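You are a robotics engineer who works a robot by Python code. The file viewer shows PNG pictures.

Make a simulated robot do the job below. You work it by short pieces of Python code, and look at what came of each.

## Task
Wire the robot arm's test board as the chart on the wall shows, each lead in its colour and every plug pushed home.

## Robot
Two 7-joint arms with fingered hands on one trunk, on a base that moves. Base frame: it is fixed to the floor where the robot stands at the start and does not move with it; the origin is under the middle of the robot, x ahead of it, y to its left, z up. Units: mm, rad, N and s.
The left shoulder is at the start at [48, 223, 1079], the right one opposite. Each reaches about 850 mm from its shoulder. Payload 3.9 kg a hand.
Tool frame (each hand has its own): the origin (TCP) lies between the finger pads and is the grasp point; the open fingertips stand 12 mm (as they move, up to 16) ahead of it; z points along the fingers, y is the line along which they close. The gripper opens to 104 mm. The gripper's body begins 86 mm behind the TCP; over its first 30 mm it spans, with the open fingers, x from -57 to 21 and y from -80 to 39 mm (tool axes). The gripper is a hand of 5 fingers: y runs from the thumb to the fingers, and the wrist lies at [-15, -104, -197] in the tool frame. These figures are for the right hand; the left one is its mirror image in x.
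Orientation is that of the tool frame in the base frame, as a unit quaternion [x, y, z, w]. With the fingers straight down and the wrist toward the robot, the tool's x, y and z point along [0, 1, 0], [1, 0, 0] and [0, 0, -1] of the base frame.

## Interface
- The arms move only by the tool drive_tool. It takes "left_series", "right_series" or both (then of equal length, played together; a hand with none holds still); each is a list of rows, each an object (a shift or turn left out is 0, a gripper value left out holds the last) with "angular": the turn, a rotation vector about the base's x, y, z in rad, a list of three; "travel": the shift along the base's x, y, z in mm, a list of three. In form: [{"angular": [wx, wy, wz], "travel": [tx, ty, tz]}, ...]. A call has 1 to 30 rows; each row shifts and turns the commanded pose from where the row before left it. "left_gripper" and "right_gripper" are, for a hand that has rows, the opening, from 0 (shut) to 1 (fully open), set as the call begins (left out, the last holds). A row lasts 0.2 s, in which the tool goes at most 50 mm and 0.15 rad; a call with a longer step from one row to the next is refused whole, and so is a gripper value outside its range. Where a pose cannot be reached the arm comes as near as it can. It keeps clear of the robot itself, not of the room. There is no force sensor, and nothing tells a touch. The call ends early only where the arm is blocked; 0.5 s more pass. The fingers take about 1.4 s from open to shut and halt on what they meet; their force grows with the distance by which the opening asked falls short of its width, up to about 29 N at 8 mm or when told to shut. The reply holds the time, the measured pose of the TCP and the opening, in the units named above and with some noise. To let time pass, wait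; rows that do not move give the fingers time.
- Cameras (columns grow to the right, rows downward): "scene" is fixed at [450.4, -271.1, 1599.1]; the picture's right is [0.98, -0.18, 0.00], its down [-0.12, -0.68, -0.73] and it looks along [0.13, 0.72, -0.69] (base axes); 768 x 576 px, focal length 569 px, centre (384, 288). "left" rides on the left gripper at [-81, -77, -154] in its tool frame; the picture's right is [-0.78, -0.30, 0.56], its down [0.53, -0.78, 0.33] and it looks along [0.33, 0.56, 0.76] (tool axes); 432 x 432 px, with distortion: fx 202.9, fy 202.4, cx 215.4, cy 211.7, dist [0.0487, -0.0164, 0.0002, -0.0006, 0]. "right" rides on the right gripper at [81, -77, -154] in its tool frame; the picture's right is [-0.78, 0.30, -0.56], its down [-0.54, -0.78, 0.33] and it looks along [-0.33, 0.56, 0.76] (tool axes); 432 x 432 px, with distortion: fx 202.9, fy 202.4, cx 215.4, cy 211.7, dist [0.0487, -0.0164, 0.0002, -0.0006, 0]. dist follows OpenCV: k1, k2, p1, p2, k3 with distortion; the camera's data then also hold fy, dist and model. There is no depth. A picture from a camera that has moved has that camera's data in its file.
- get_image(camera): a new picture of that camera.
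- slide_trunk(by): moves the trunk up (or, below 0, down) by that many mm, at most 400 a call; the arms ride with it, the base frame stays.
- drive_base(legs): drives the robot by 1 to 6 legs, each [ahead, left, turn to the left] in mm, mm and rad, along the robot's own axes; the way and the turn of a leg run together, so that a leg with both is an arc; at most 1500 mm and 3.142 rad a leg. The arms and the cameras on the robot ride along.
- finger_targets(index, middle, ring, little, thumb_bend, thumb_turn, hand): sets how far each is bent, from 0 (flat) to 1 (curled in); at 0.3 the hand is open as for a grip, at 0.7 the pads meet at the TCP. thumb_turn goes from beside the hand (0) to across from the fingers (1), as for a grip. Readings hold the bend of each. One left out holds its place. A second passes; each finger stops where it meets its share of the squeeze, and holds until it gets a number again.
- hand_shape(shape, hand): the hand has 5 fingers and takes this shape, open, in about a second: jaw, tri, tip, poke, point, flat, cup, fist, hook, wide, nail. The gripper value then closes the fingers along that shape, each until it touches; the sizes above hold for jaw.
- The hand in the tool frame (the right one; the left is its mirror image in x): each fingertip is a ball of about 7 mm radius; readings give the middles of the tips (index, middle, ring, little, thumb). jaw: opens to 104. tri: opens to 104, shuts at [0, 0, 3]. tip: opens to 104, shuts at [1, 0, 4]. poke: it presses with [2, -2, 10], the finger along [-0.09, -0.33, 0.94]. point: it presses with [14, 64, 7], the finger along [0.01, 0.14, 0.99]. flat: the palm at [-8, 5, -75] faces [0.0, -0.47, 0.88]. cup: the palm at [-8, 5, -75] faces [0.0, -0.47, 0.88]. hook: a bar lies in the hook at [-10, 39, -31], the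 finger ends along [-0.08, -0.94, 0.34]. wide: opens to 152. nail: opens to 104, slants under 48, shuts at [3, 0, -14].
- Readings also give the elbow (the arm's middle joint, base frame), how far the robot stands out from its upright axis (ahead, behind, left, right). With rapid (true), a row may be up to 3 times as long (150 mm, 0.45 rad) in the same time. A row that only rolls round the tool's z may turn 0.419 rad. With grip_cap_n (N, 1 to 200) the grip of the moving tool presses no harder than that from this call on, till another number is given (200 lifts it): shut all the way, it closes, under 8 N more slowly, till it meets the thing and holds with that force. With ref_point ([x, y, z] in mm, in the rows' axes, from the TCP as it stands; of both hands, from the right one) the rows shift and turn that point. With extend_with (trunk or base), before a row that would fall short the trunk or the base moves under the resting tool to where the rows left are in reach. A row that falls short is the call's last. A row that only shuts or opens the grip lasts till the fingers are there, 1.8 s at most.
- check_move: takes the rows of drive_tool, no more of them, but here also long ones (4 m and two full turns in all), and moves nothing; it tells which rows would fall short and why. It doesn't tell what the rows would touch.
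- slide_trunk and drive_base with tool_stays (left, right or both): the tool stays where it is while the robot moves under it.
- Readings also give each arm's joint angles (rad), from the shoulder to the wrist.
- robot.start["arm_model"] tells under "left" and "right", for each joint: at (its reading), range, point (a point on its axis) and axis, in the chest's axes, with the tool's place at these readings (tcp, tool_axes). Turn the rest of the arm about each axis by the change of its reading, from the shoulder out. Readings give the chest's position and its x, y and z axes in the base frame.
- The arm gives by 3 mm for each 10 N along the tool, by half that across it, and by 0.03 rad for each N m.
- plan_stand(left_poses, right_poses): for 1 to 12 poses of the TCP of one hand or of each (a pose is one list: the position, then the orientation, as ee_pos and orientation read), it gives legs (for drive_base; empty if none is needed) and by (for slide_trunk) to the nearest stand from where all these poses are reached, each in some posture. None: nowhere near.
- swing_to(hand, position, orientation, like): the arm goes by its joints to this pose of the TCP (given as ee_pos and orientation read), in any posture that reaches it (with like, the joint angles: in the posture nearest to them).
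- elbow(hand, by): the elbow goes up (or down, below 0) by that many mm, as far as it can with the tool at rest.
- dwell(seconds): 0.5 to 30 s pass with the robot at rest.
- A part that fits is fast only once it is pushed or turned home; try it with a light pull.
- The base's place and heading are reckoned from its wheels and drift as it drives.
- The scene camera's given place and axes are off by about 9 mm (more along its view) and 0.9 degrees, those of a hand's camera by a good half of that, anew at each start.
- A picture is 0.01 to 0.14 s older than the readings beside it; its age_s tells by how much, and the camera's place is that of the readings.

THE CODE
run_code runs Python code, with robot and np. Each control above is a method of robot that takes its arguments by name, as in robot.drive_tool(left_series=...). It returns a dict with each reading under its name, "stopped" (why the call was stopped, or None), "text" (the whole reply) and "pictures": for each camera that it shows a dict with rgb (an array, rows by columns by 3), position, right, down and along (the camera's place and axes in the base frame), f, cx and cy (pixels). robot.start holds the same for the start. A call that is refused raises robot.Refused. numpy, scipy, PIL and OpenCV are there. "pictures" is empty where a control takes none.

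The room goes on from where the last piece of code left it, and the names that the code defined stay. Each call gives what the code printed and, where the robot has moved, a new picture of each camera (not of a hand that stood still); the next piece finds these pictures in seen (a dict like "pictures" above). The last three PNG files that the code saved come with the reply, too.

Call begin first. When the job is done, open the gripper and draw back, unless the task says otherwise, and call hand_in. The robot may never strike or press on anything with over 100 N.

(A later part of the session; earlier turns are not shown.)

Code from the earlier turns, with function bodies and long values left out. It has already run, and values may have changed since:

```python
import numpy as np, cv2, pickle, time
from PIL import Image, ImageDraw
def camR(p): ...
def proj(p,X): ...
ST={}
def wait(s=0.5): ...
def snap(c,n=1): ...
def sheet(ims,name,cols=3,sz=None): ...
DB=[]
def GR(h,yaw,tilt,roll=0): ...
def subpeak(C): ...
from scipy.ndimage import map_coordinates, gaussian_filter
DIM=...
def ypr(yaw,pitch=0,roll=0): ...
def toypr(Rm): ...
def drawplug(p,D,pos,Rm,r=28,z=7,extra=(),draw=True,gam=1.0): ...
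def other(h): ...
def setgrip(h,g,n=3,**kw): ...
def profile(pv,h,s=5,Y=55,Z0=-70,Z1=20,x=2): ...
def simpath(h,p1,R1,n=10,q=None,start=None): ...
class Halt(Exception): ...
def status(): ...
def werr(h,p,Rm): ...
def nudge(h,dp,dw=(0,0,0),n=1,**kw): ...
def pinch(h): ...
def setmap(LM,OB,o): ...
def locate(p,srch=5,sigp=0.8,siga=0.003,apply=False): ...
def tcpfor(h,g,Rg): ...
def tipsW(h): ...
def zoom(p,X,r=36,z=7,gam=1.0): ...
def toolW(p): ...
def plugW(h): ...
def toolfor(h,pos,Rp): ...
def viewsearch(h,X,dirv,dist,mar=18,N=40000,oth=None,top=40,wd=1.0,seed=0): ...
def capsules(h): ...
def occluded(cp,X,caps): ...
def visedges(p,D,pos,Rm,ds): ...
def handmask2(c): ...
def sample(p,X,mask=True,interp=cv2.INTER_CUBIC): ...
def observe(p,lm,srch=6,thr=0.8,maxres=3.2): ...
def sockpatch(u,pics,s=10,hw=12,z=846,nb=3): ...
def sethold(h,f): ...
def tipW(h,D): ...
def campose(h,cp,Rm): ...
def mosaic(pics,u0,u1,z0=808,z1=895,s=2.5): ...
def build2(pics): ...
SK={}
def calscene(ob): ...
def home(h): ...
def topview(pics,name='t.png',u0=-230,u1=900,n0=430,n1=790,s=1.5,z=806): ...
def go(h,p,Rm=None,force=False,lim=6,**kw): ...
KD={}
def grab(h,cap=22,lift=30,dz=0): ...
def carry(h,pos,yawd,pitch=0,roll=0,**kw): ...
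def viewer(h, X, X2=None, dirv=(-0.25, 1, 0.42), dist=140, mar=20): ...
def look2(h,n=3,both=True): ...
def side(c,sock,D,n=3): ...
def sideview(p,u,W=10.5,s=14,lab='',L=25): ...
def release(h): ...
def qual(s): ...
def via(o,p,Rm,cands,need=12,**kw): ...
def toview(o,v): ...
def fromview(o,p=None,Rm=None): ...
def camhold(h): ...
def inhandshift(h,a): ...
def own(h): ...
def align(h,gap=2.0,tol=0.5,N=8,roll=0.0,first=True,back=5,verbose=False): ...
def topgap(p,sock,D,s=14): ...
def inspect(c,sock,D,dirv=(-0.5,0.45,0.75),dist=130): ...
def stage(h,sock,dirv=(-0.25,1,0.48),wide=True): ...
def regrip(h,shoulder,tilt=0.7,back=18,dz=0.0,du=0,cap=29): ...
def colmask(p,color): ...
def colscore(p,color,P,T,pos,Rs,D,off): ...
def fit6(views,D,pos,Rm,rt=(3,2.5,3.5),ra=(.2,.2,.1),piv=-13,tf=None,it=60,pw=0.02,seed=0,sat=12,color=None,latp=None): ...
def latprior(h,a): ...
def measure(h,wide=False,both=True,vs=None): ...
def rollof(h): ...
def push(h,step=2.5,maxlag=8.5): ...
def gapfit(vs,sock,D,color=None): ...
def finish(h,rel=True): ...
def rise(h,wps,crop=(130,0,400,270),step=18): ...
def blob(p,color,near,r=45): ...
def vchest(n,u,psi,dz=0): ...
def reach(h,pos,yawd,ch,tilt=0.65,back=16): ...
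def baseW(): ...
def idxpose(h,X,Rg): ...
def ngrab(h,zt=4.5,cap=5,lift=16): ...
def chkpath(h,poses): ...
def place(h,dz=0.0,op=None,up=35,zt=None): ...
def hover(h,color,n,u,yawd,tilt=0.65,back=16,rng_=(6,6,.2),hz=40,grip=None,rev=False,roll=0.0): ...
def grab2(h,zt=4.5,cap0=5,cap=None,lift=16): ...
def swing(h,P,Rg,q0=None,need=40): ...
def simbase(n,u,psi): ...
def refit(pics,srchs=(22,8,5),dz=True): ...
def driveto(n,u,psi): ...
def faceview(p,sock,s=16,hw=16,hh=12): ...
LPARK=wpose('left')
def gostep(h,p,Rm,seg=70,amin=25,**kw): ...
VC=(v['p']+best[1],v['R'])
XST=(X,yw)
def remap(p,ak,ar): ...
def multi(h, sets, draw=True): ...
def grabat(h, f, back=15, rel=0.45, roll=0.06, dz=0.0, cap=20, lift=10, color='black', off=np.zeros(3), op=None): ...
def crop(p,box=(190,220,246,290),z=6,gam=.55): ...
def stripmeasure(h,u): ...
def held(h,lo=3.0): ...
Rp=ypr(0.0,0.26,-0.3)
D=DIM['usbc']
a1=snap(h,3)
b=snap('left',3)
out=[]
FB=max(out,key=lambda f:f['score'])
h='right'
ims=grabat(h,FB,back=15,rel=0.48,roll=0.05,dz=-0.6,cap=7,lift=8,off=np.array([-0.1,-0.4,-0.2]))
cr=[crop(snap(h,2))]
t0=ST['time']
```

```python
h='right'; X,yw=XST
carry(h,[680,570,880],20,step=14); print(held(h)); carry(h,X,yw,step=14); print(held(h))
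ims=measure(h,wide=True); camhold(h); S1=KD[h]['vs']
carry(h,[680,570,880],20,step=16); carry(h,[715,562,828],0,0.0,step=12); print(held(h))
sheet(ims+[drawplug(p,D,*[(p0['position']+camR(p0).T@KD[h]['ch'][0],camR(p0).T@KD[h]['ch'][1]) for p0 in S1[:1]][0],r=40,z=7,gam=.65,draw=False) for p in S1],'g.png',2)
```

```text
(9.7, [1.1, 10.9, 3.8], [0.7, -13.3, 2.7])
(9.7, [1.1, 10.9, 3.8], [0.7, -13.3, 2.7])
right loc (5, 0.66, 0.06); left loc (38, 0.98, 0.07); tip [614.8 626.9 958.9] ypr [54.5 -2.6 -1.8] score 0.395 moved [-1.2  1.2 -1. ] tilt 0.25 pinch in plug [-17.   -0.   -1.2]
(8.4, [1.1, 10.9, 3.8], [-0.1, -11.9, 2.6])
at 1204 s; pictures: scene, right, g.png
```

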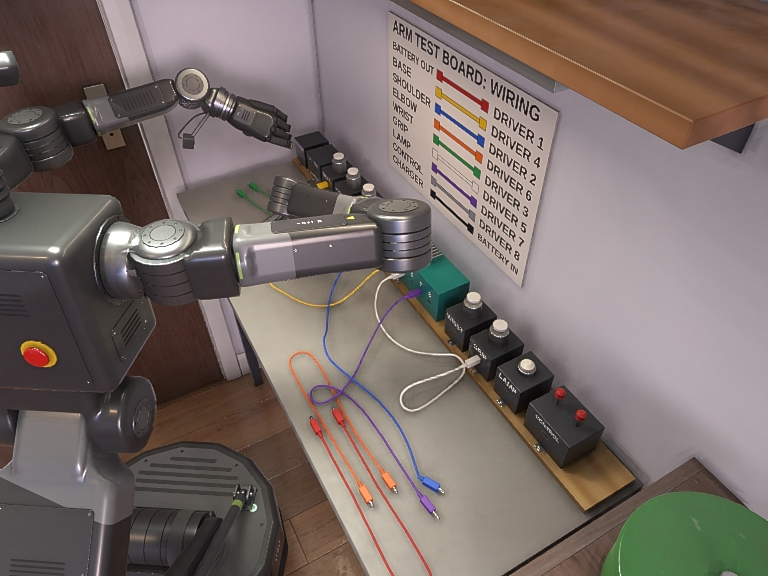

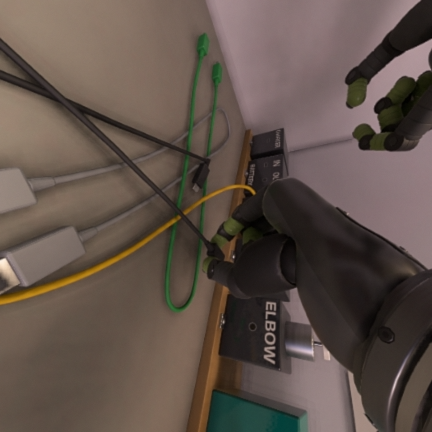

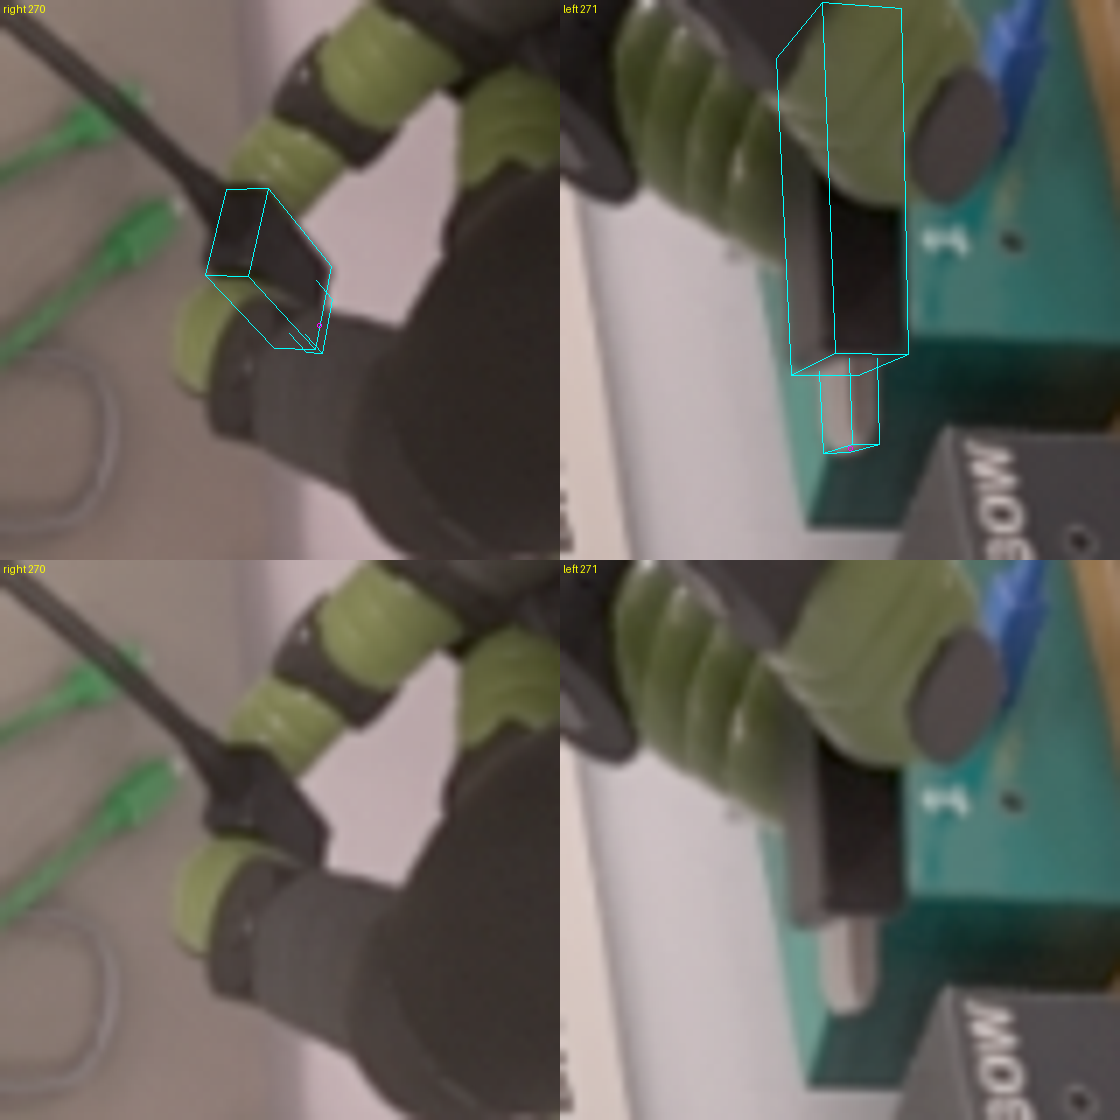

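```python
h='right'; D=KD[h]['D']; KD[h]['sock']='charger'; S_=SK['charger']
gostep('left',*VC,seg=130); print(held(h))
T1=toolfor(h,[700,720,865],ypr(0.1)); T2=toolfor(h,S_-[35,0,-8],ypr(0)); s1=simpath(h,*T1); s2=simpath(h,*T2,q=s1['q'],start=T1); print(s1,s2)
if min(s1['pair'],s2['pair'])<25: gostep('left',*LPARK,seg=150)
carry(h,[712,600,862],0,step=14); go(h,*T1,step=18); go(h,*T2,step=14); print(held(h)); carry(h,S_-[D['P']+10,0,0],0,step=8); print(held(h))
ims=own(h); align(h,gap=3,tol=0.7,N=2); print(held(h)); ims+=own(h); sheet(ims+[crop(KD[h]['ref']),crop(DB[-1])],'g.png',4); status()
```

```text
left clear [73, 105, 53]
(8.4, [1.1, 10.9, 3.8], [-0.1, -11.9, 2.6])
{'hand': 34, 'tips': 20, 'arm': 107, 'pair': 111, 'err': 0.0, 'q': array([ 1.87 ,  0.894, -1.915,  1.859,  0.746, -0.877,  0.559])} {'hand': 22, 'tips': 41, 'arm': 114, 'pair': 95, 'err': 0.0, 'q': array([ 1.792,  0.537, -1.892,  1.297,  0.889, -0.789,  0.471])}
(9.4, [1.1, 10.9, 3.8], [0.5, -12.0, 3.4])
(9.4, [1.1, 10.9, 3.8], [0.5, -12.0, 3.4])
right loc (7, 1.31, 0.07); tip [761.2 833.1 846. ] ypr [ 0.1 -0.2  0.2] moved [ 0.4 -0.6 -1.3] in-hand px [-0.6  -1.02  0.34]
align [[-1.3, 0.2, 0.3], [-1.3, -0.1, 1.1], [-0.4, -2.4, 0.7]] [-0.3  0.3  0. ]
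(9.4, [1.1, 10.9, 3.8], [0.5, -12.0, 3.4])
right loc (7, 1.17, 0.1); tip [768.9 831.9 847.1] ypr [-0.5  0.2 -0.1] moved [1.5 1.5 0.4] in-hand px [-0.09 -0.4   0.25]
left [ 634.4  651.3 1203.8] q [ 2.19 -0.11 -1.44  0.88  2.29 -0.98 -1.39] elb [ 190.  714. 1235.] w 22.4 clr hand 53 arm 127
right [744.3 830.8 849.3] q [ 1.74  0.55 -1.85  1.22  0.92 -0.74  0.38] elb [ 650.  422. 1086.] w 9.4 clr hand 18 arm 127
at 1221 s; pictures: scene, right, left
```

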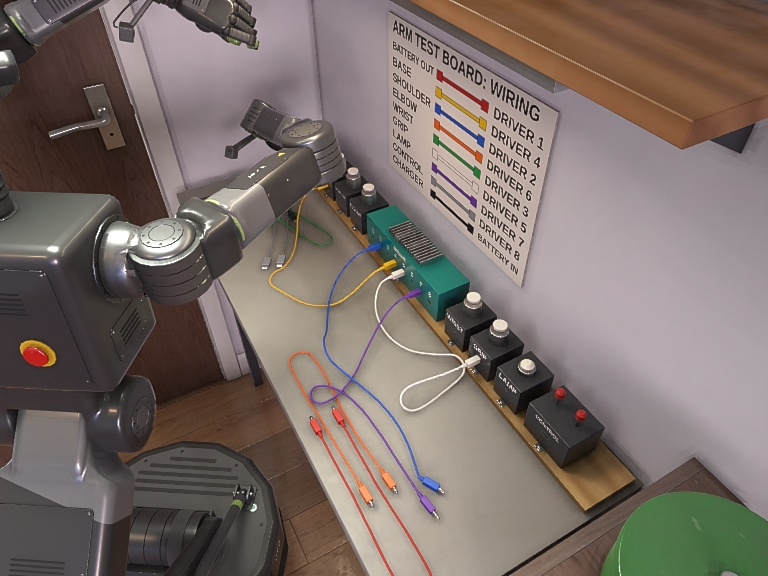

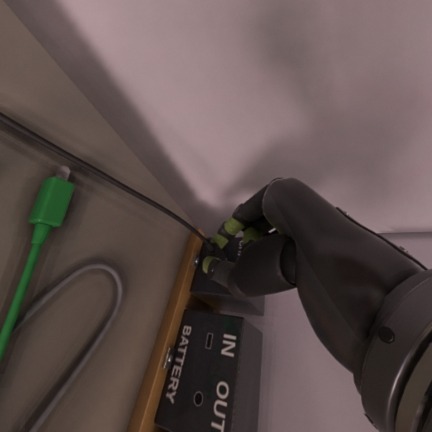

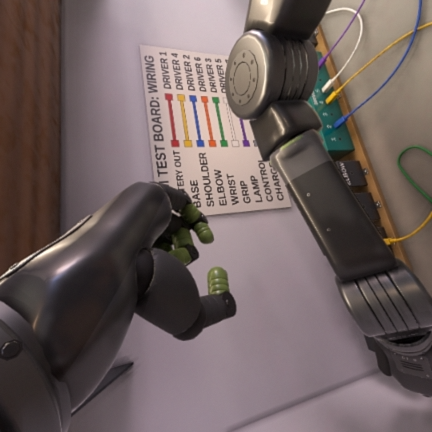

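```python
src='''
def camtip(h,n=2):
    D=KD[h]['D']; a=snap(h,n); l=locate(a,apply=True); c,Rc=KD[h]['ch']; f=dict(pos=a['position']+camR(a).T@c,R=camR(a).T@Rc); sethold(h,f)
    return f['pos']+f['R']@[D['P'],0,0],f,a,l
def calign(h,gap=2.0,tol=0.45,N=4,back=4):
    tgt=SK[KD[h]['sock']]-[gap,0,0]; log=[]
    for i in range(N+1):
        wait(0.5); t,f,a,l=camtip(h); e=tgt-t; log.append(((-e).round(1).tolist(),l and l['n']))
        if (np.hypot(e[1],e[2])<tol*(1+0.4*i/N) and abs(e[0])<1.3) or i==N: break
        nudge(h,[-back+e[0]*0.6,e[1]*0.65,e[2]*0.65],n=2); nudge(h,[back,0,0],n=3)
    print('calign',log,np.degrees(toypr(f['R'])).round(1)); return a,f
'''
open('h29.py','w').write(src); exec(src)
h='right'; a,f=calign(h); print(held(h))
sheet([crop(KD[h]['ref']),crop(a,gam=.45),drawplug(a,D,f['pos'],f['R'],r=30,z=7,gam=.5,extra=[SK['charger']])],'g.png',3)
```

```text
calign [([0.3, -1.1, 0.8], 7), ([0.5, -0.3, -0.0], 7)] [-0.5  0.2 -0. ]
(11.7, [1.5, 11.5, 4.8], [0.2, -11.3, 2.4])
at 1224 s; pictures: scene, g.png
```

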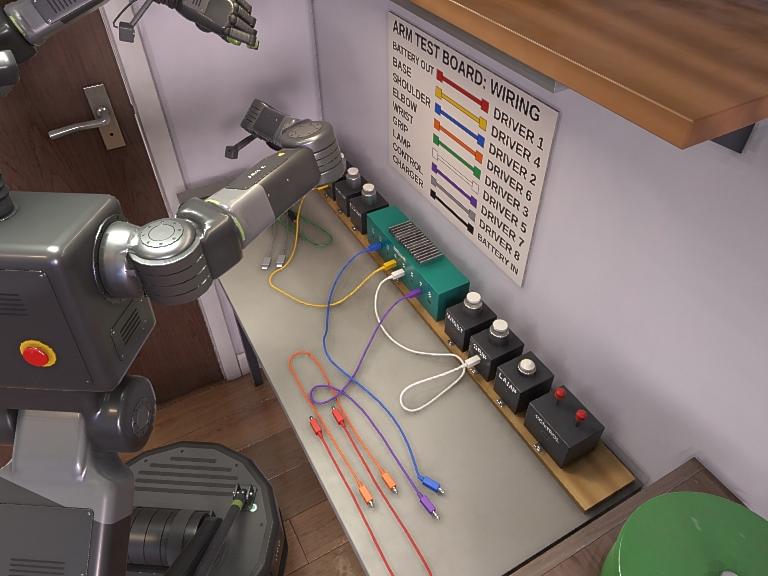

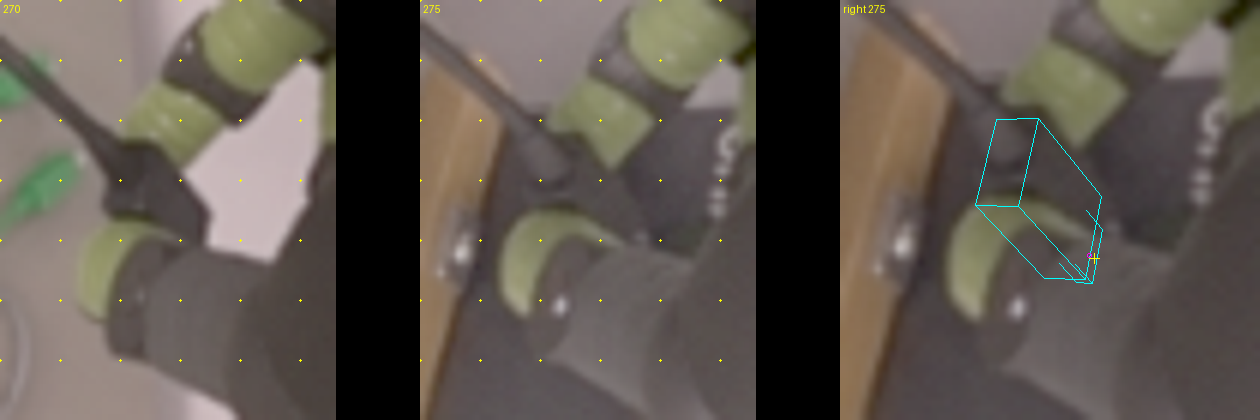

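```python
src='''
def greenness(p):
    if 'gr' not in p:
        im=p['rgb'].astype(np.float32)+6; g=(im[...,1]-im[...,2])/(im[...,1]+im[...,2]); w=np.clip((im[...,1]-0.78*im[...,0])/(0.12*im[...,0]),0,1)
        p['gr']=(np.clip((g-0.03)/0.17,0,1)*w*np.clip((im[...,0]/im[...,1]-0.55)/0.15,0,1)).astype(np.float32)
    return p['gr']
def tipshift(h,a,ref=None):
    ref=KD[h]['ref'] if ref is None else ref; out=[]
    for box in ((208,232,228,250),(200,252,222,276)):
        x0,y0,x1,y1=box
        if h=='left': x0,x1=431-x1,431-x0
        T=greenness(ref)[y0:y1,x0:x1]; I=greenness(a)[y0-6:y1+6,x0-6:x1+6]; pk=subpeak(cv2.matchTemplate(I,T,cv2.TM_CCOEFF_NORMED))
        out.append([np.nan]*3 if pk is None else [pk[0]-6,pk[1]-6,pk[2]])
    return np.array(out)
def camtip(h,n=2,track=True):
    D=KD[h]['D']; a=snap(h,n); l=locate(a,apply=True); c,Rc=KD[h]['ch']; pos=a['position']+camR(a).T@c; Rp=camR(a).T@Rc; s=tipshift(h,a); d=np.zeros(2)
    if track and np.nanmin(s[:,2])>0.7 and np.isfinite(s).all():
        X=pos+Rp@[-KD[h]['back'],0,0]; J=np.array([proj(a,X+Rp[:,k])-proj(a,X) for k in (1,2)]).T; d=np.linalg.solve(J,s[:,:2].mean(0)); pos=pos+Rp[:,1:]@d
    f=dict(pos=pos,R=Rp,shift=s.round(1).tolist(),d=d.round(1)); sethold(h,f)
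    return pos+Rp@[D['P'],0,0],f,a,l
'''
open('h30.py','w').write(src); exec(src)
h='right'
for i in (268,269,272,273,274,275): print(i,tipshift(h,DB[i]).round(2).tolist())
t,f,a,l=camtip(h); print(t.round(1),f['shift'],f['d'])
sheet([Image.fromarray((255*greenness(p)).astype(np.uint8)).crop((190,220,246,290)).resize((336,420)).convert('RGB') for p in (KD[h]['ref'],a)]+[drawplug(a,D,f['pos'],f['R'],r=30,z=7,gam=.5,extra=[SK['charger']])],'g.png',3)
```

```text
268 [[0.27, -0.49, 0.92], [-0.12, -0.84, 0.94]]
269 [[0.29, 0.29, 0.93], [-0.62, 0.12, 0.95]]
272 [[1.24, 0.43, 0.91], [-0.45, -0.4, 0.96]]
273 [[1.31, 0.4, 0.9], [-0.57, -0.3, 0.96]]
274 [[1.35, 0.4, 0.91], [-0.55, -0.37, 0.96]]
275 [[1.67, -0.27, 0.91], [0.8, -1.05, 0.94]]
[769.1 833.4 847.4] [[1.7, -0.2, 0.9], [0.8, -1.0, 0.9]] [0.7 1.2]
at 1224 s; pictures: g.png
```

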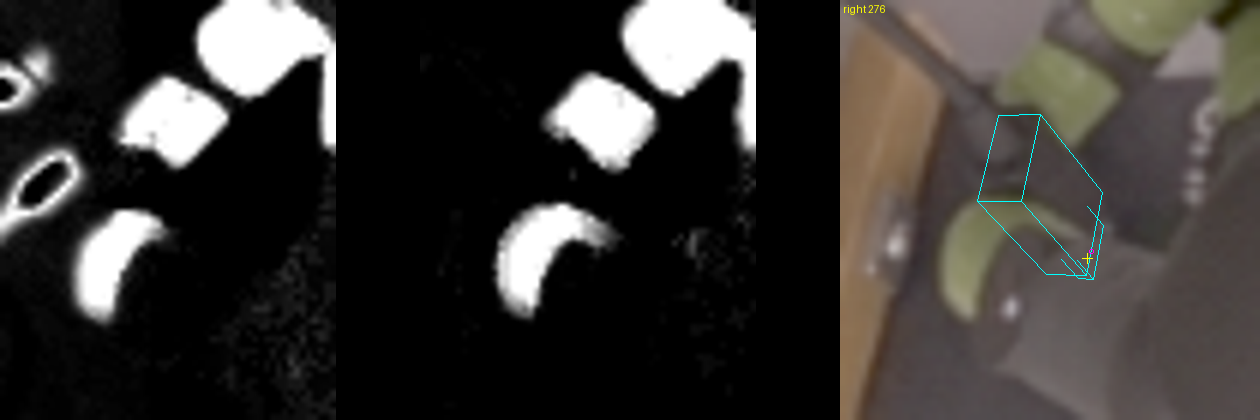

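```python
h='right'
def creepin(h,n,step=1.5,lim=2.2,base=None):
    log=[]; a0=snap(h,2) if base is None else base; S=SK[KD[h]['sock']]
    for i in range(n):
        nudge(h,[step,0,0]); wait(0.5); t,f,a,l=camtip(h,track=False); s=tipshift(h,a,a0); m=np.nanmean(s[:,:2],0)
        print((t-S).round(1),'shift',s[:,:2].round(1).tolist(),ST[h+'_width'],ST[h+'_fingertips'][0],ST[h+'_fingertips'][4])
        if np.hypot(*m)>lim: break
    return a0,a,f
nudge(h,[-3,0,-0.6],n=2); nudge(h,[3,0,0],n=3); wait(0.5); t,f,a,l=camtip(h,track=False); print((t-SK['charger']).round(1),f['shift'])
a0,a,f=creepin(h,4,base=a)
sheet([crop(a0,gam=.45),crop(a,gam=.45),drawplug(a,D,f['pos'],f['R'],r=30,z=7,gam=.5,extra=[SK['charger']])],'g.png',3)
```

```text
[-2.4 -0.7 -0.4] [[1.0, -0.2, 0.9], [-0.3, -1.1, 1.0]]
[-0.2 -0.7 -0.9] shift [[-0.2, 0.1], [-0.1, 0.2]] 10.1 [1.5, 11.5, 4.8] [0.7, -11.8, 3.2]
[ 1.1 -0.3 -0.6] shift [[-0.1, 0.0], [-0.3, -0.1]] 10.1 [1.5, 11.5, 4.8] [1.5, -12.3, 3.0]
[ 1.8 -0.9 -1. ] shift [[-0.2, -0.0], [-0.2, -0.3]] 10.1 [1.5, 11.5, 4.8] [1.5, -12.3, 3.0]
[ 3.  -0.2 -1.1] shift [[-0.1, -0.0], [-0.9, -0.3]] 10.1 [1.5, 11.5, 4.8] [1.5, -12.3, 3.0]
at 1230 s; pictures: scene, right, g.png
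```

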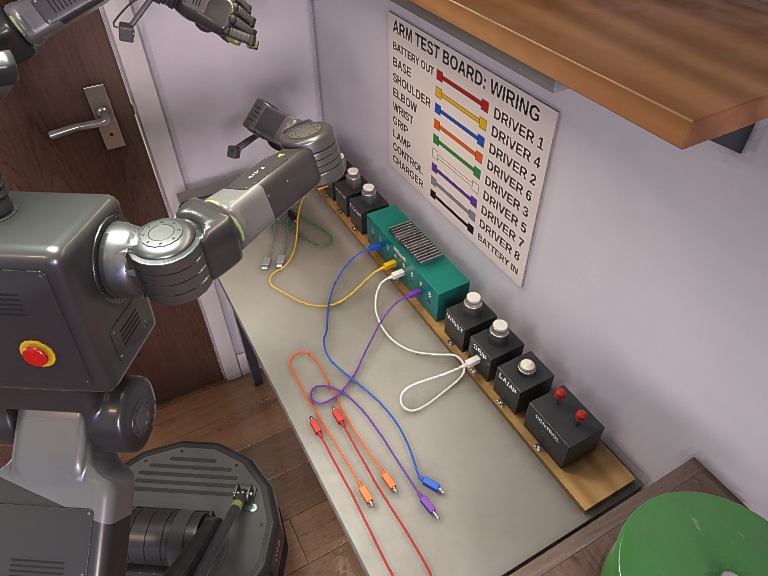

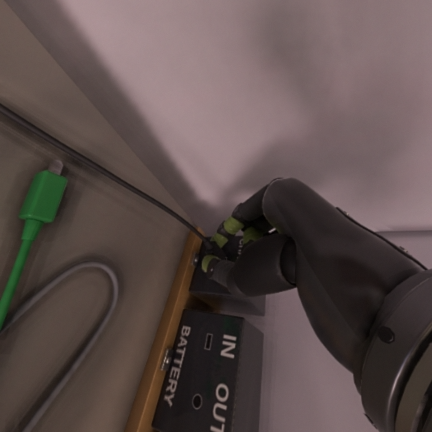

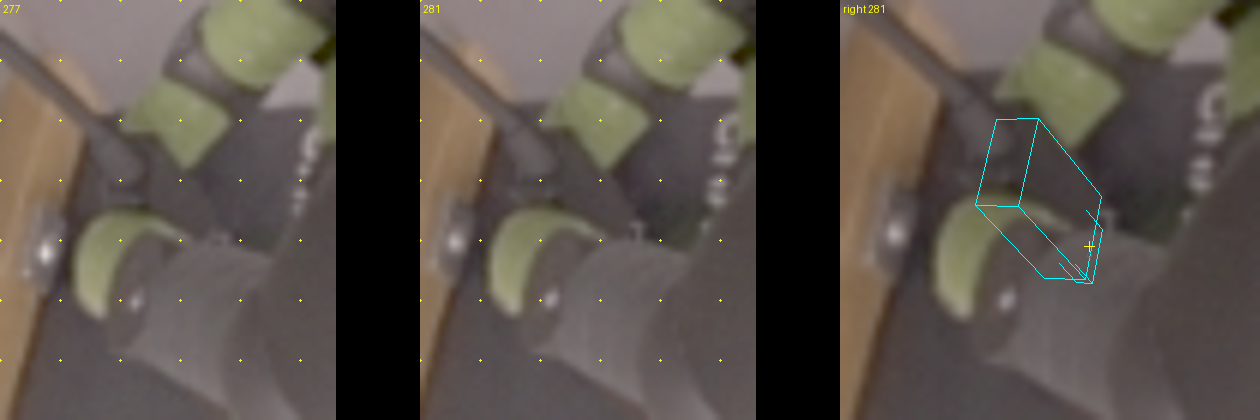

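```python
h='right'
setgrip(h,0.0,2,grip_cap_n=12); _,a,f=creepin(h,4,base=a0,lim=3.0)
sheet([crop(a0,gam=.45),crop(a,gam=.45),drawplug(a,D,f['pos'],f['R'],r=30,z=7,gam=.5,extra=[SK['charger']])],'g.png',3)
```

```text
[ 3.4  0.1 -0.7] shift [[0.7, 0.3], [-0.2, -1.0]] 10.7 [0.0, 11.1, 3.9] [1.1, -11.2, 2.5]
[ 3.5  0.3 -0.1] shift [[0.7, 0.3], [-0.4, -1.0]] 10.0 [0.0, 11.1, 3.9] [0.7, -11.0, 2.6]
[ 4.6  1.  -0.7] shift [[0.7, 0.5], [-0.6, -1.1]] 10.0 [0.0, 11.1, 3.9] [2.8, -10.9, 2.5]
[ 5.5  0.6 -1.1] shift [[0.2, 0.4], [-0.1, -0.8]] 9.9 [0.0, 11.1, 3.9] [1.2, -11.4, 2.1]
at 1235 s; pictures: scene, g.png
```

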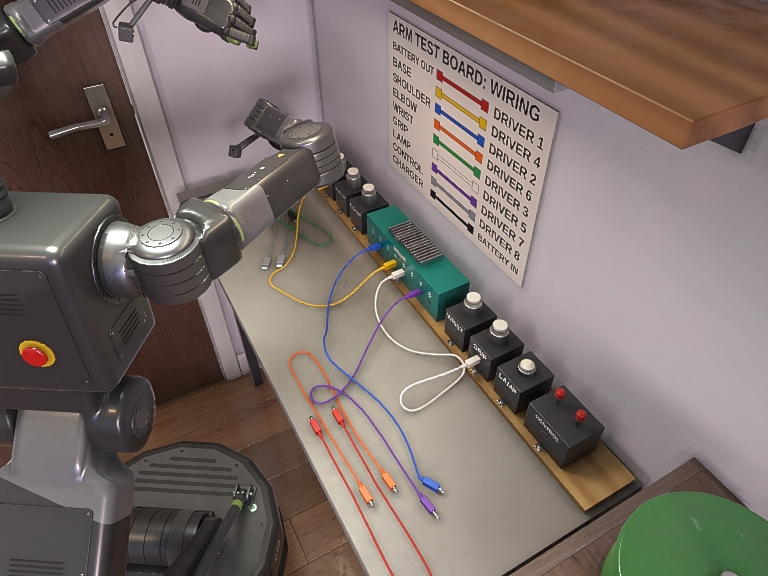

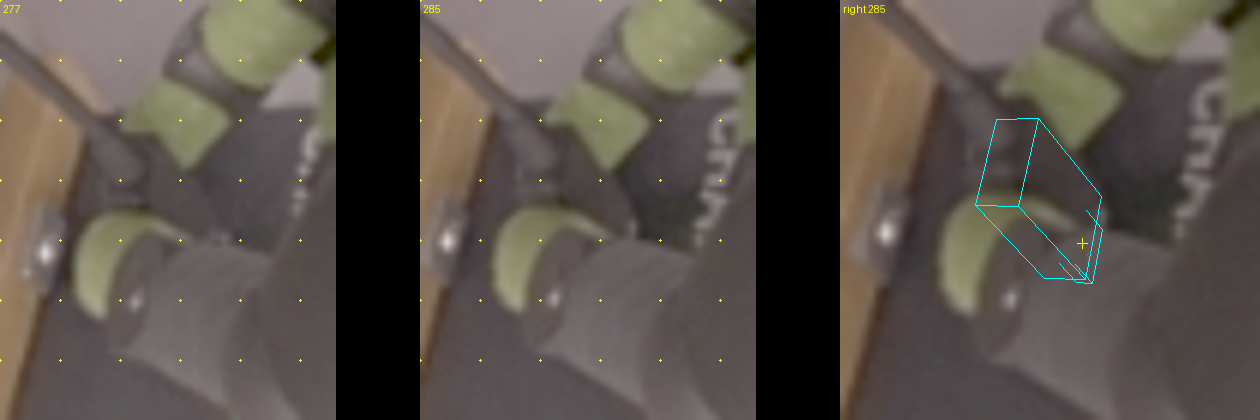

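```python
h='right'
setgrip(h,0.0,2,grip_cap_n=24); _,a,f=creepin(h,4,base=a0,lim=4.0)
sheet([crop(a0,gam=.45),crop(a,gam=.45),drawplug(a,D,f['pos'],f['R'],r=30,z=7,gam=.5,extra=[SK['charger']])],'g.png',3)
```

```text
[ 6.1  0.5 -1. ] shift [[-0.4, 0.5], [0.3, -0.9]] 8.0 [2.6, 10.5, 4.3] [1.1, -10.7, 2.3]
[ 6.8  0.5 -0.9] shift [[-0.5, 0.5], [0.2, -0.9]] 8.0 [2.6, 10.5, 4.3] [1.1, -10.7, 2.3]
[ 9.4  0.3 -0.8] shift [[-0.4, 0.7], [0.2, -0.9]] 8.1 [2.6, 10.5, 4.3] [1.1, -10.7, 2.3]
[ 9.7  0.4 -0.6] shift [[-0.4, 0.7], [0.1, -0.9]] 8.1 [2.6, 10.5, 4.3] [1.1, -10.7, 2.3]
at 1240 s; pictures: scene, right, g.png
```

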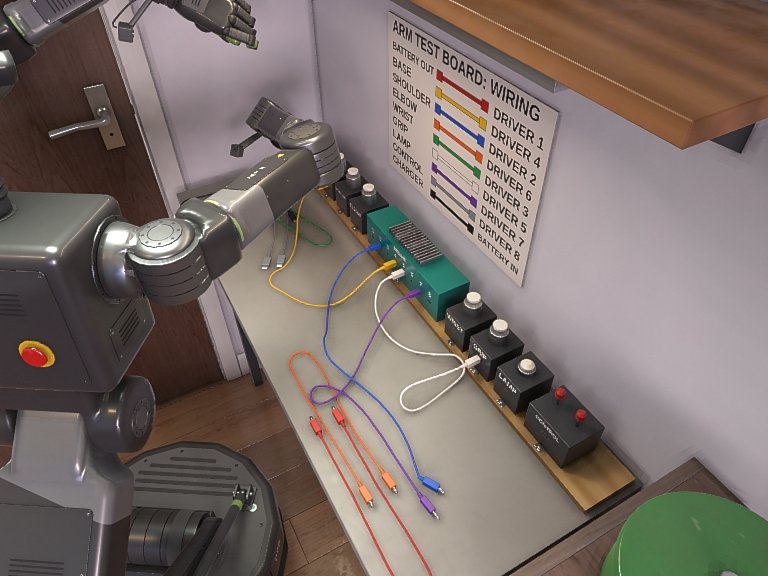

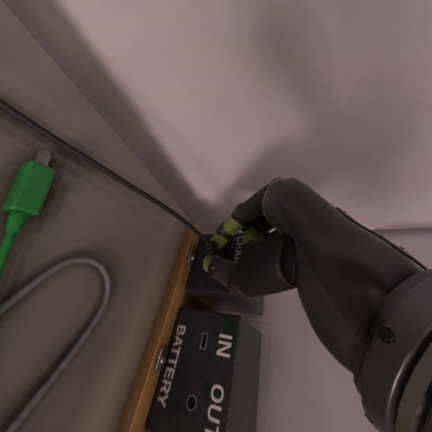

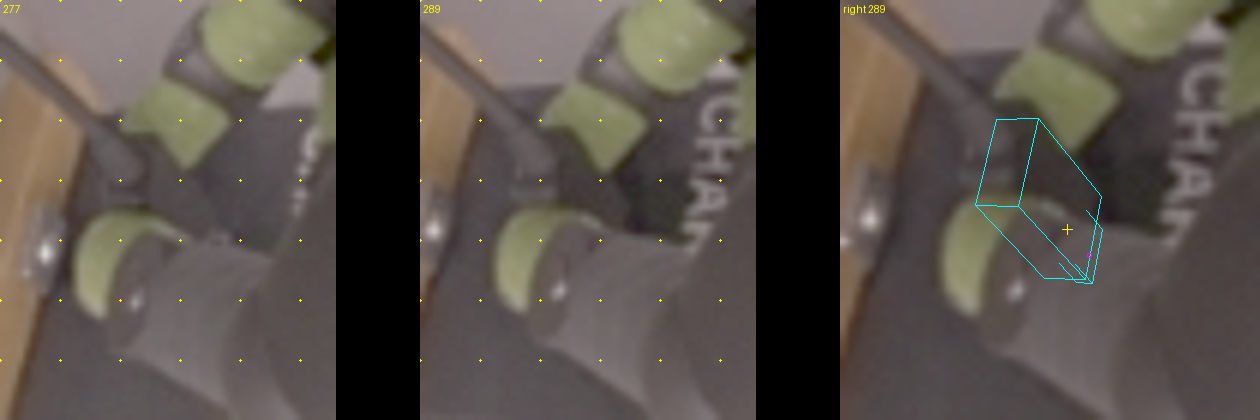

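```python
h='right'; KD[h]['lag']=6.0; release(h); status()
ims=inspect(h,'charger',D,dirv=(-0.35,0.75,0.55),dist=130); b=DB[-1]; ims.append(zoom(b,SK['charger']-[8,0,0],r=32,z=7,gam=.55)); sheet(ims,'g.png',3)
```

```text
left [ 635.8  651.  1202. ] q [ 2.2  -0.11 -1.44  0.88  2.29 -0.98 -1.39] elb [ 189.  715. 1235.] w 22.4 clr hand 52 arm 127
right [738.  832.3 881.4] q [ 1.81  0.56 -1.85  1.25  0.97 -0.79  0.35] elb [ 653.  414. 1105.] w 20.2 clr hand 24 arm 148
{'p': array([840.113, 845.18 , 914.086]), 'dir': array([-0.43, -0.78,  0.46]), 'dist': 157, 'ytr': array([0.34, 0.96, 0.2 ]), 'uv': (123, 180), 'cost': np.float64(2.5)}
charger gap 1.5 [-2.8  1.9  3.5] 0.318
at 1248 s; pictures: scene, right, g.png
```

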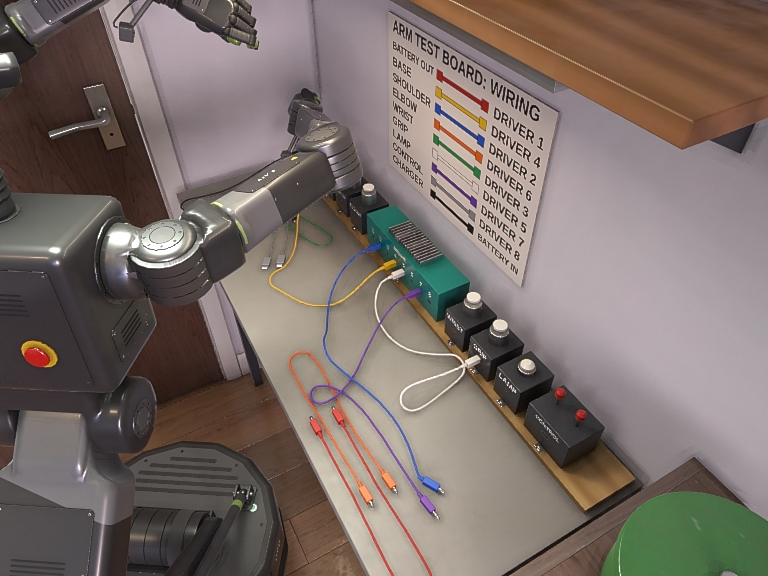

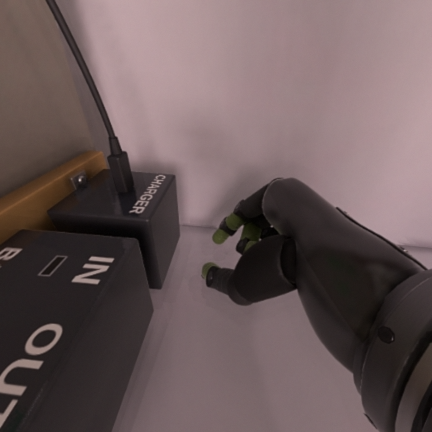

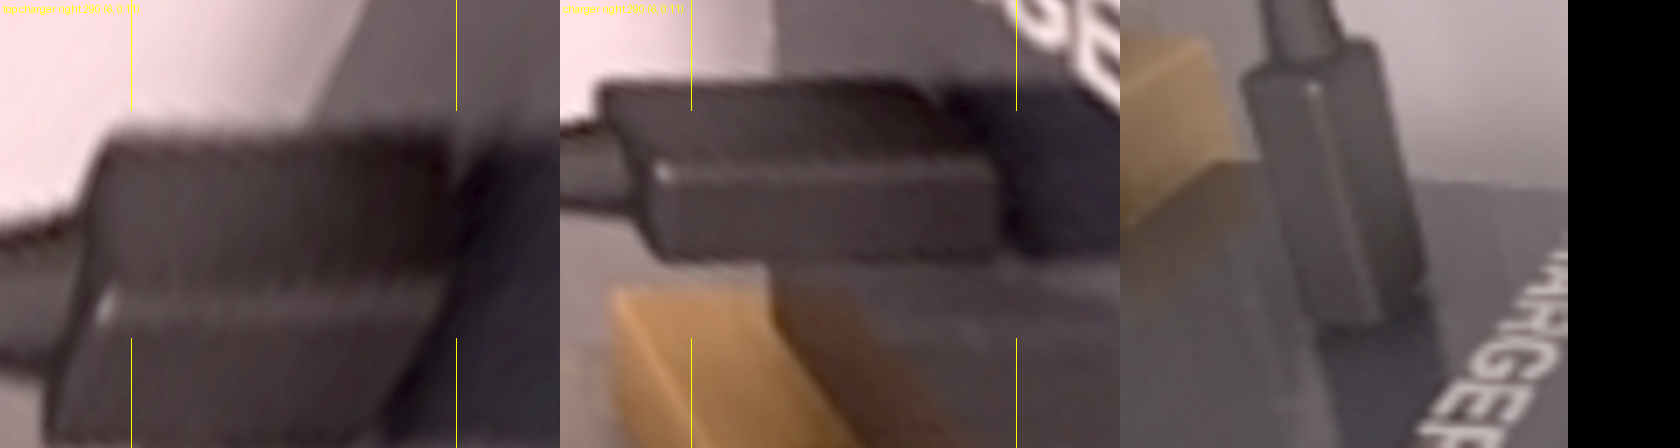

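```python
h='right'
go(h,[760,820,950],step=20)
v=viewsearch(h,SK['charger'],(-0.1,-0.8,0.55),135,mar=16,wd=2.5,N=120000,top=400); print({k:a for k,a in v.items() if k!='R'})
toview(h,v); wait(0.6); b=snap(h,5); b['loc']=locate(b,apply=True); print(b['loc'],b['position'])
sheet([topgap(b,'charger',D),sideview(b,SK['charger'][1],D['W'],lab='charger',L=D['L']),zoom(b,SK['charger']-[4,0,0],r=22,z=10,gam=.55)],'g.png',3); status()
```

```text
{'p': array([845.24 , 870.68 , 942.335]), 'dir': array([-0.13, -0.8 ,  0.58]), 'dist': 167, 'ytr': array([0.66, 1.04, 0.08]), 'uv': (94, 151), 'cost': np.float64(2.7)}
None [748.933 699.802 942.665]
left [ 635.8  651.  1202.1] q [ 2.21 -0.11 -1.44  0.88  2.29 -0.98 -1.39] elb [ 188.  714. 1234.] w 22.4 clr hand 51 arm 127
right [846.4 870.3 942.1] q [ 2.    0.45 -2.57  0.83  0.82  0.31  0.3 ] elb [ 633.  438. 1149.] w 20.2 clr hand 18 arm 84
at 1252 s; pictures: scene, right, g.png
```

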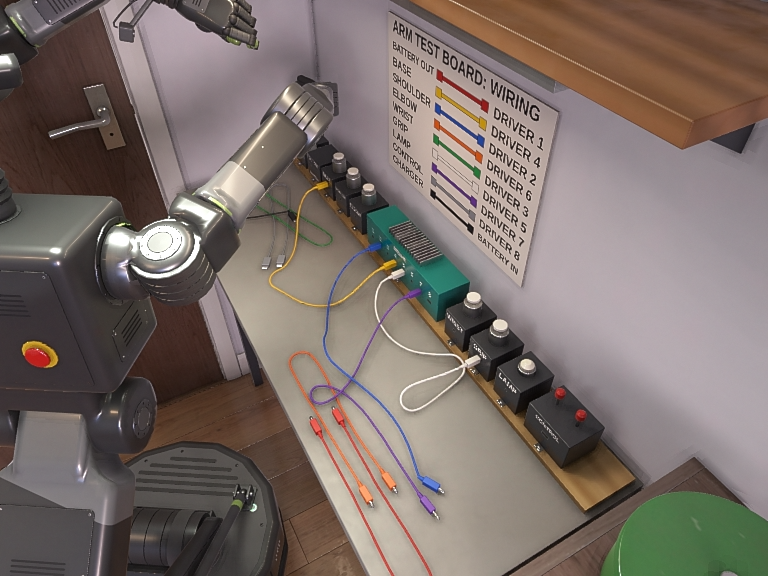

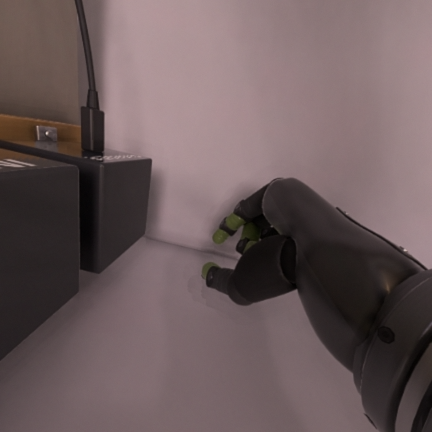

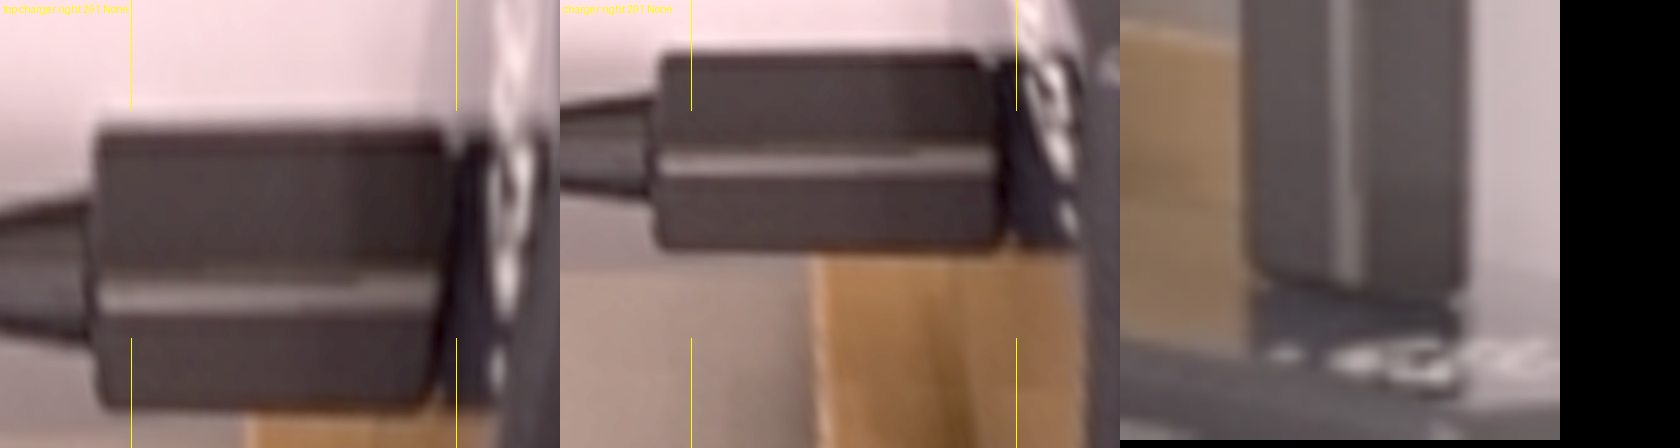

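```python
DIM['usbc']['L']=24.8; DIM['usbc_e']['L']=24.8
h='right'; D=DIM['usbc']
go(h,[780,800,960],step=20,force=True); go(h,[690,700,930],GR(h,np.radians(25),0.4)); status(); wait(0.5); PA=snap(h,3); print(locate(PA,apply=True))
topview([PA,snap('scene',2)],u0=500,u1=880,n0=430,n1=780,s=2.5)
for tl in (0.1,0.3,0.45):
    Rg=GR(h,np.radians(-90),tl); R1=GR(h,np.radians(-30),0.3); print(tl,chkpath(h,[(tcpfor(h,[680,660,900],R1),R1),(tcpfor(h,[665,642,860],Rg),Rg),(tcpfor(h,[665,642,808],Rg),Rg)]))
```

```text
left [ 638.   651.4 1202.4] q [ 2.2  -0.11 -1.44  0.88  2.29 -0.98 -1.39] elb [ 189.  712. 1235.] w 22.4 clr hand 52 arm 126
right [689.1 699.2 930. ] q [ 2.31  0.9  -2.3   1.71  1.8  -0.57 -0.45] elb [ 671.  288. 1193.] w 20.2 clr hand 88 arm 79
{'n': 6, 'e0': 1.47, 'e1': 0.03, 'dp': array([-0.504,  0.387, -0.126]), 'dw': array([0.724, 1.069, 1.423])}
0.1 every row is in reach
0.3 every row is in reach
0.45 every row is in reach
at 1256 s; pictures: scene, right, t.png
```

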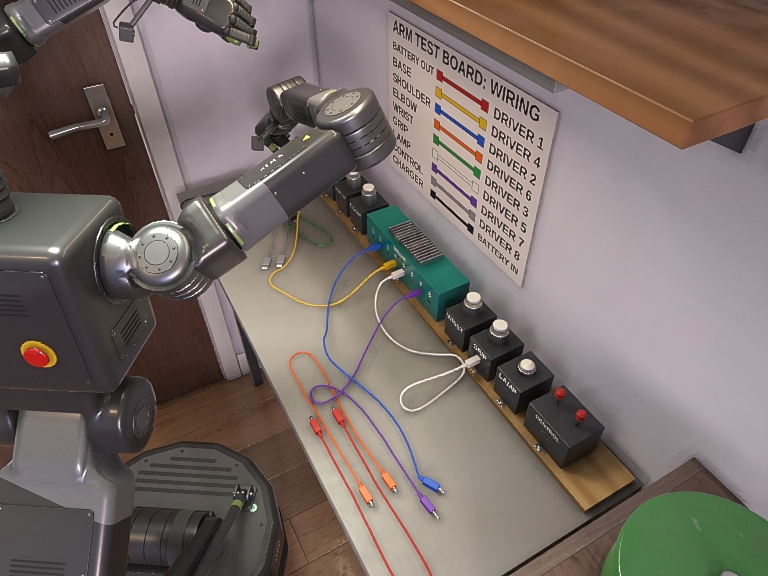

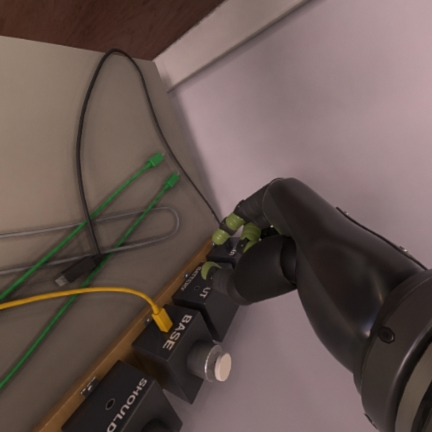

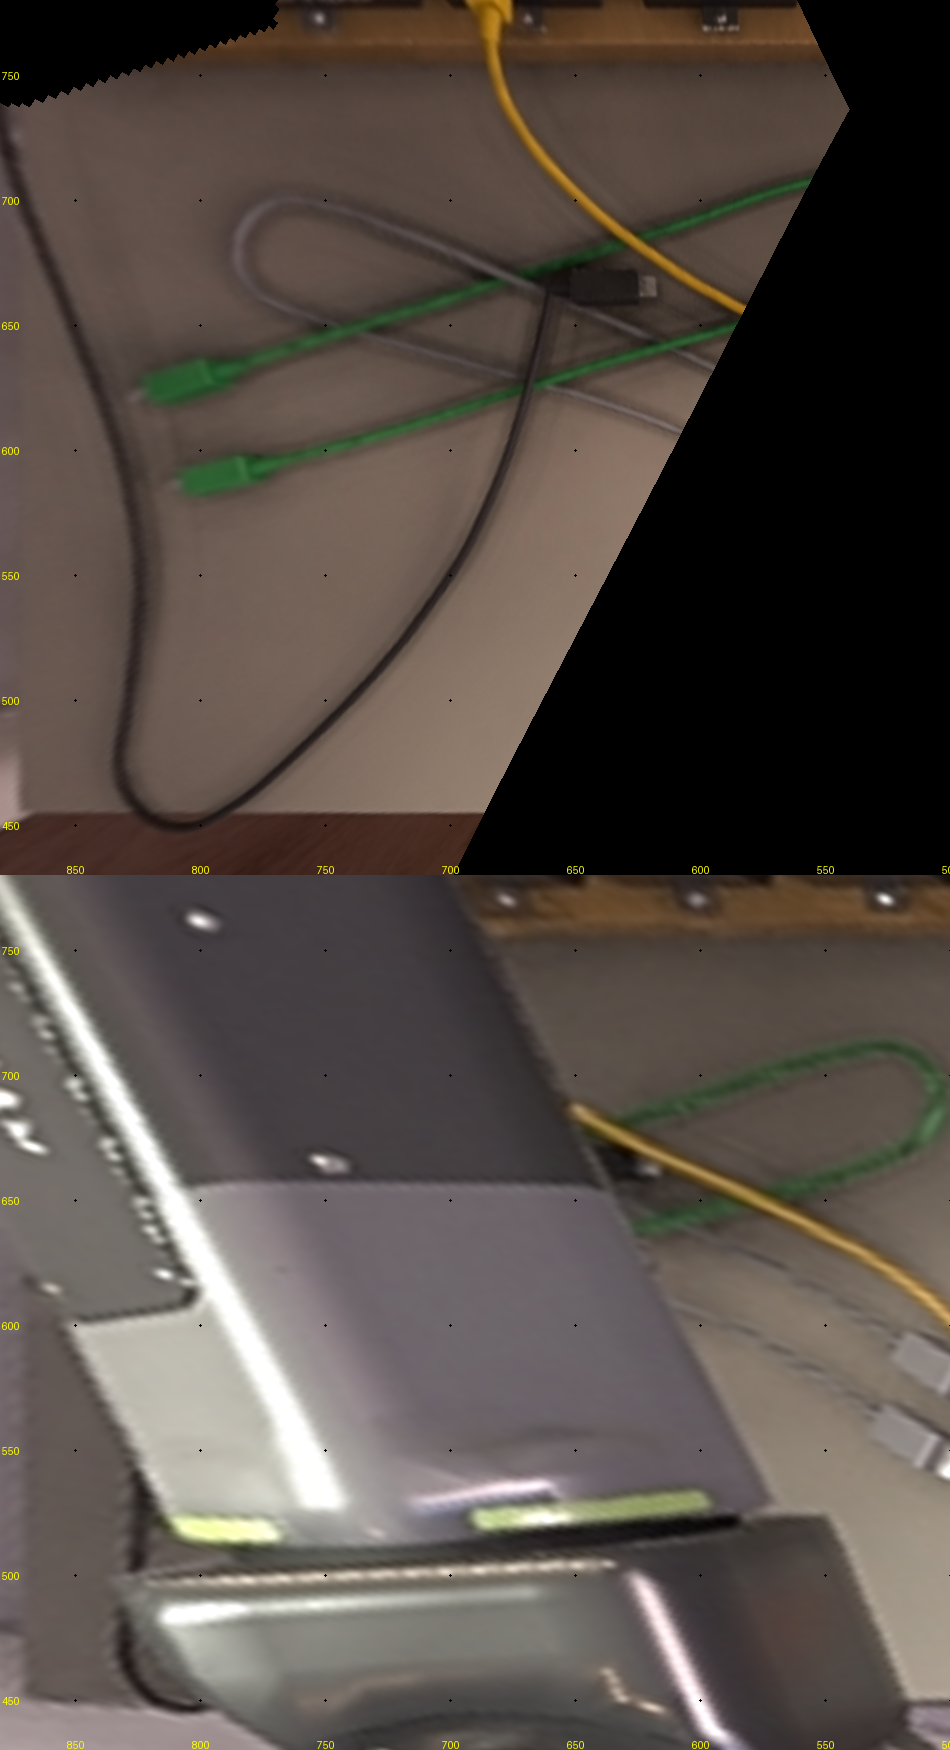

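```python
h='right'; setgrip(h,0.13,4,grip_cap_n=5); Rg=GR(h,np.radians(-10),0.4,0.05)
go(h,tcpfor(h,[655,668,850],Rg),Rg,step=20); wait(0.6); a=snap(h,3); print(locate(a,apply=True)); status()
def darkline(p,z,n,u0,u1):
    u=np.arange(u0,u1,0.1); X=np.stack([0*u[None]+n+np.array([-1.5,0,1.5])[:,None],u[None]+np.zeros((3,1)),0*u[None]+z+np.zeros((3,1))],-1); im,_=sample(p,X,mask=False); g=gaussian_filter(im.astype(float).mean((0,2)),6); return u[g.argmin()]
for n in (650,644,638,600,560):
    u0=650 if n>610 else 660 if n>580 else 680
    r=[(z,darkline(a,z,n,u0,u0+35),darkline(PA,z,n,u0,u0+35)) for z in (802,810)]; d0,d1=r[0][1]-r[0][2],r[1][1]-r[1][2]; t=d0/(d0-d1); print(n,'z %.1f u %.1f'%(802+8*t,r[0][1]+t*(r[1][1]-r[0][1])),np.round(r,1).tolist())
topview([a,PA],u0=600,u1=720,n0=600,n1=700,s=6,z=807)
```

```text
{'n': 5, 'e0': 0.32, 'e1': 0.06, 'dp': array([-0.437, -0.26 , -0.028]), 'dw': array([0.154, 0.515, 0.762])}
left [ 635.7  650.8 1201.7] q [ 2.22 -0.12 -1.43  0.87  2.29 -0.99 -1.39] elb [ 189.  711. 1232.] w 22.4 clr hand 52 arm 128
right [655.9 667.7 854.1] q [ 2.06  0.9  -2.13  2.03  0.8  -1.01  0.92] elb [ 684.  304. 1139.] w 14.4 clr hand 57 arm 115
650 z 808.0 u 662.9 [[802.0, 666.2, 665.6], [810.0, 661.8, 662.0]]
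644 z 808.5 u 664.0 [[802.0, 667.8, 666.9], [810.0, 663.1, 663.3]]
638 z 808.4 u 665.7 [[802.0, 669.5, 668.7], [810.0, 664.7, 664.9]]
600 z 811.3 u 674.7 [[802.0, 680.4, 679.0], [810.0, 675.5, 675.3]]
560 z 806.0 u 694.4 [[802.0, 697.4, 696.2], [810.0, 691.4, 692.6]]
at 1260 s; pictures: scene, right, t.png
```

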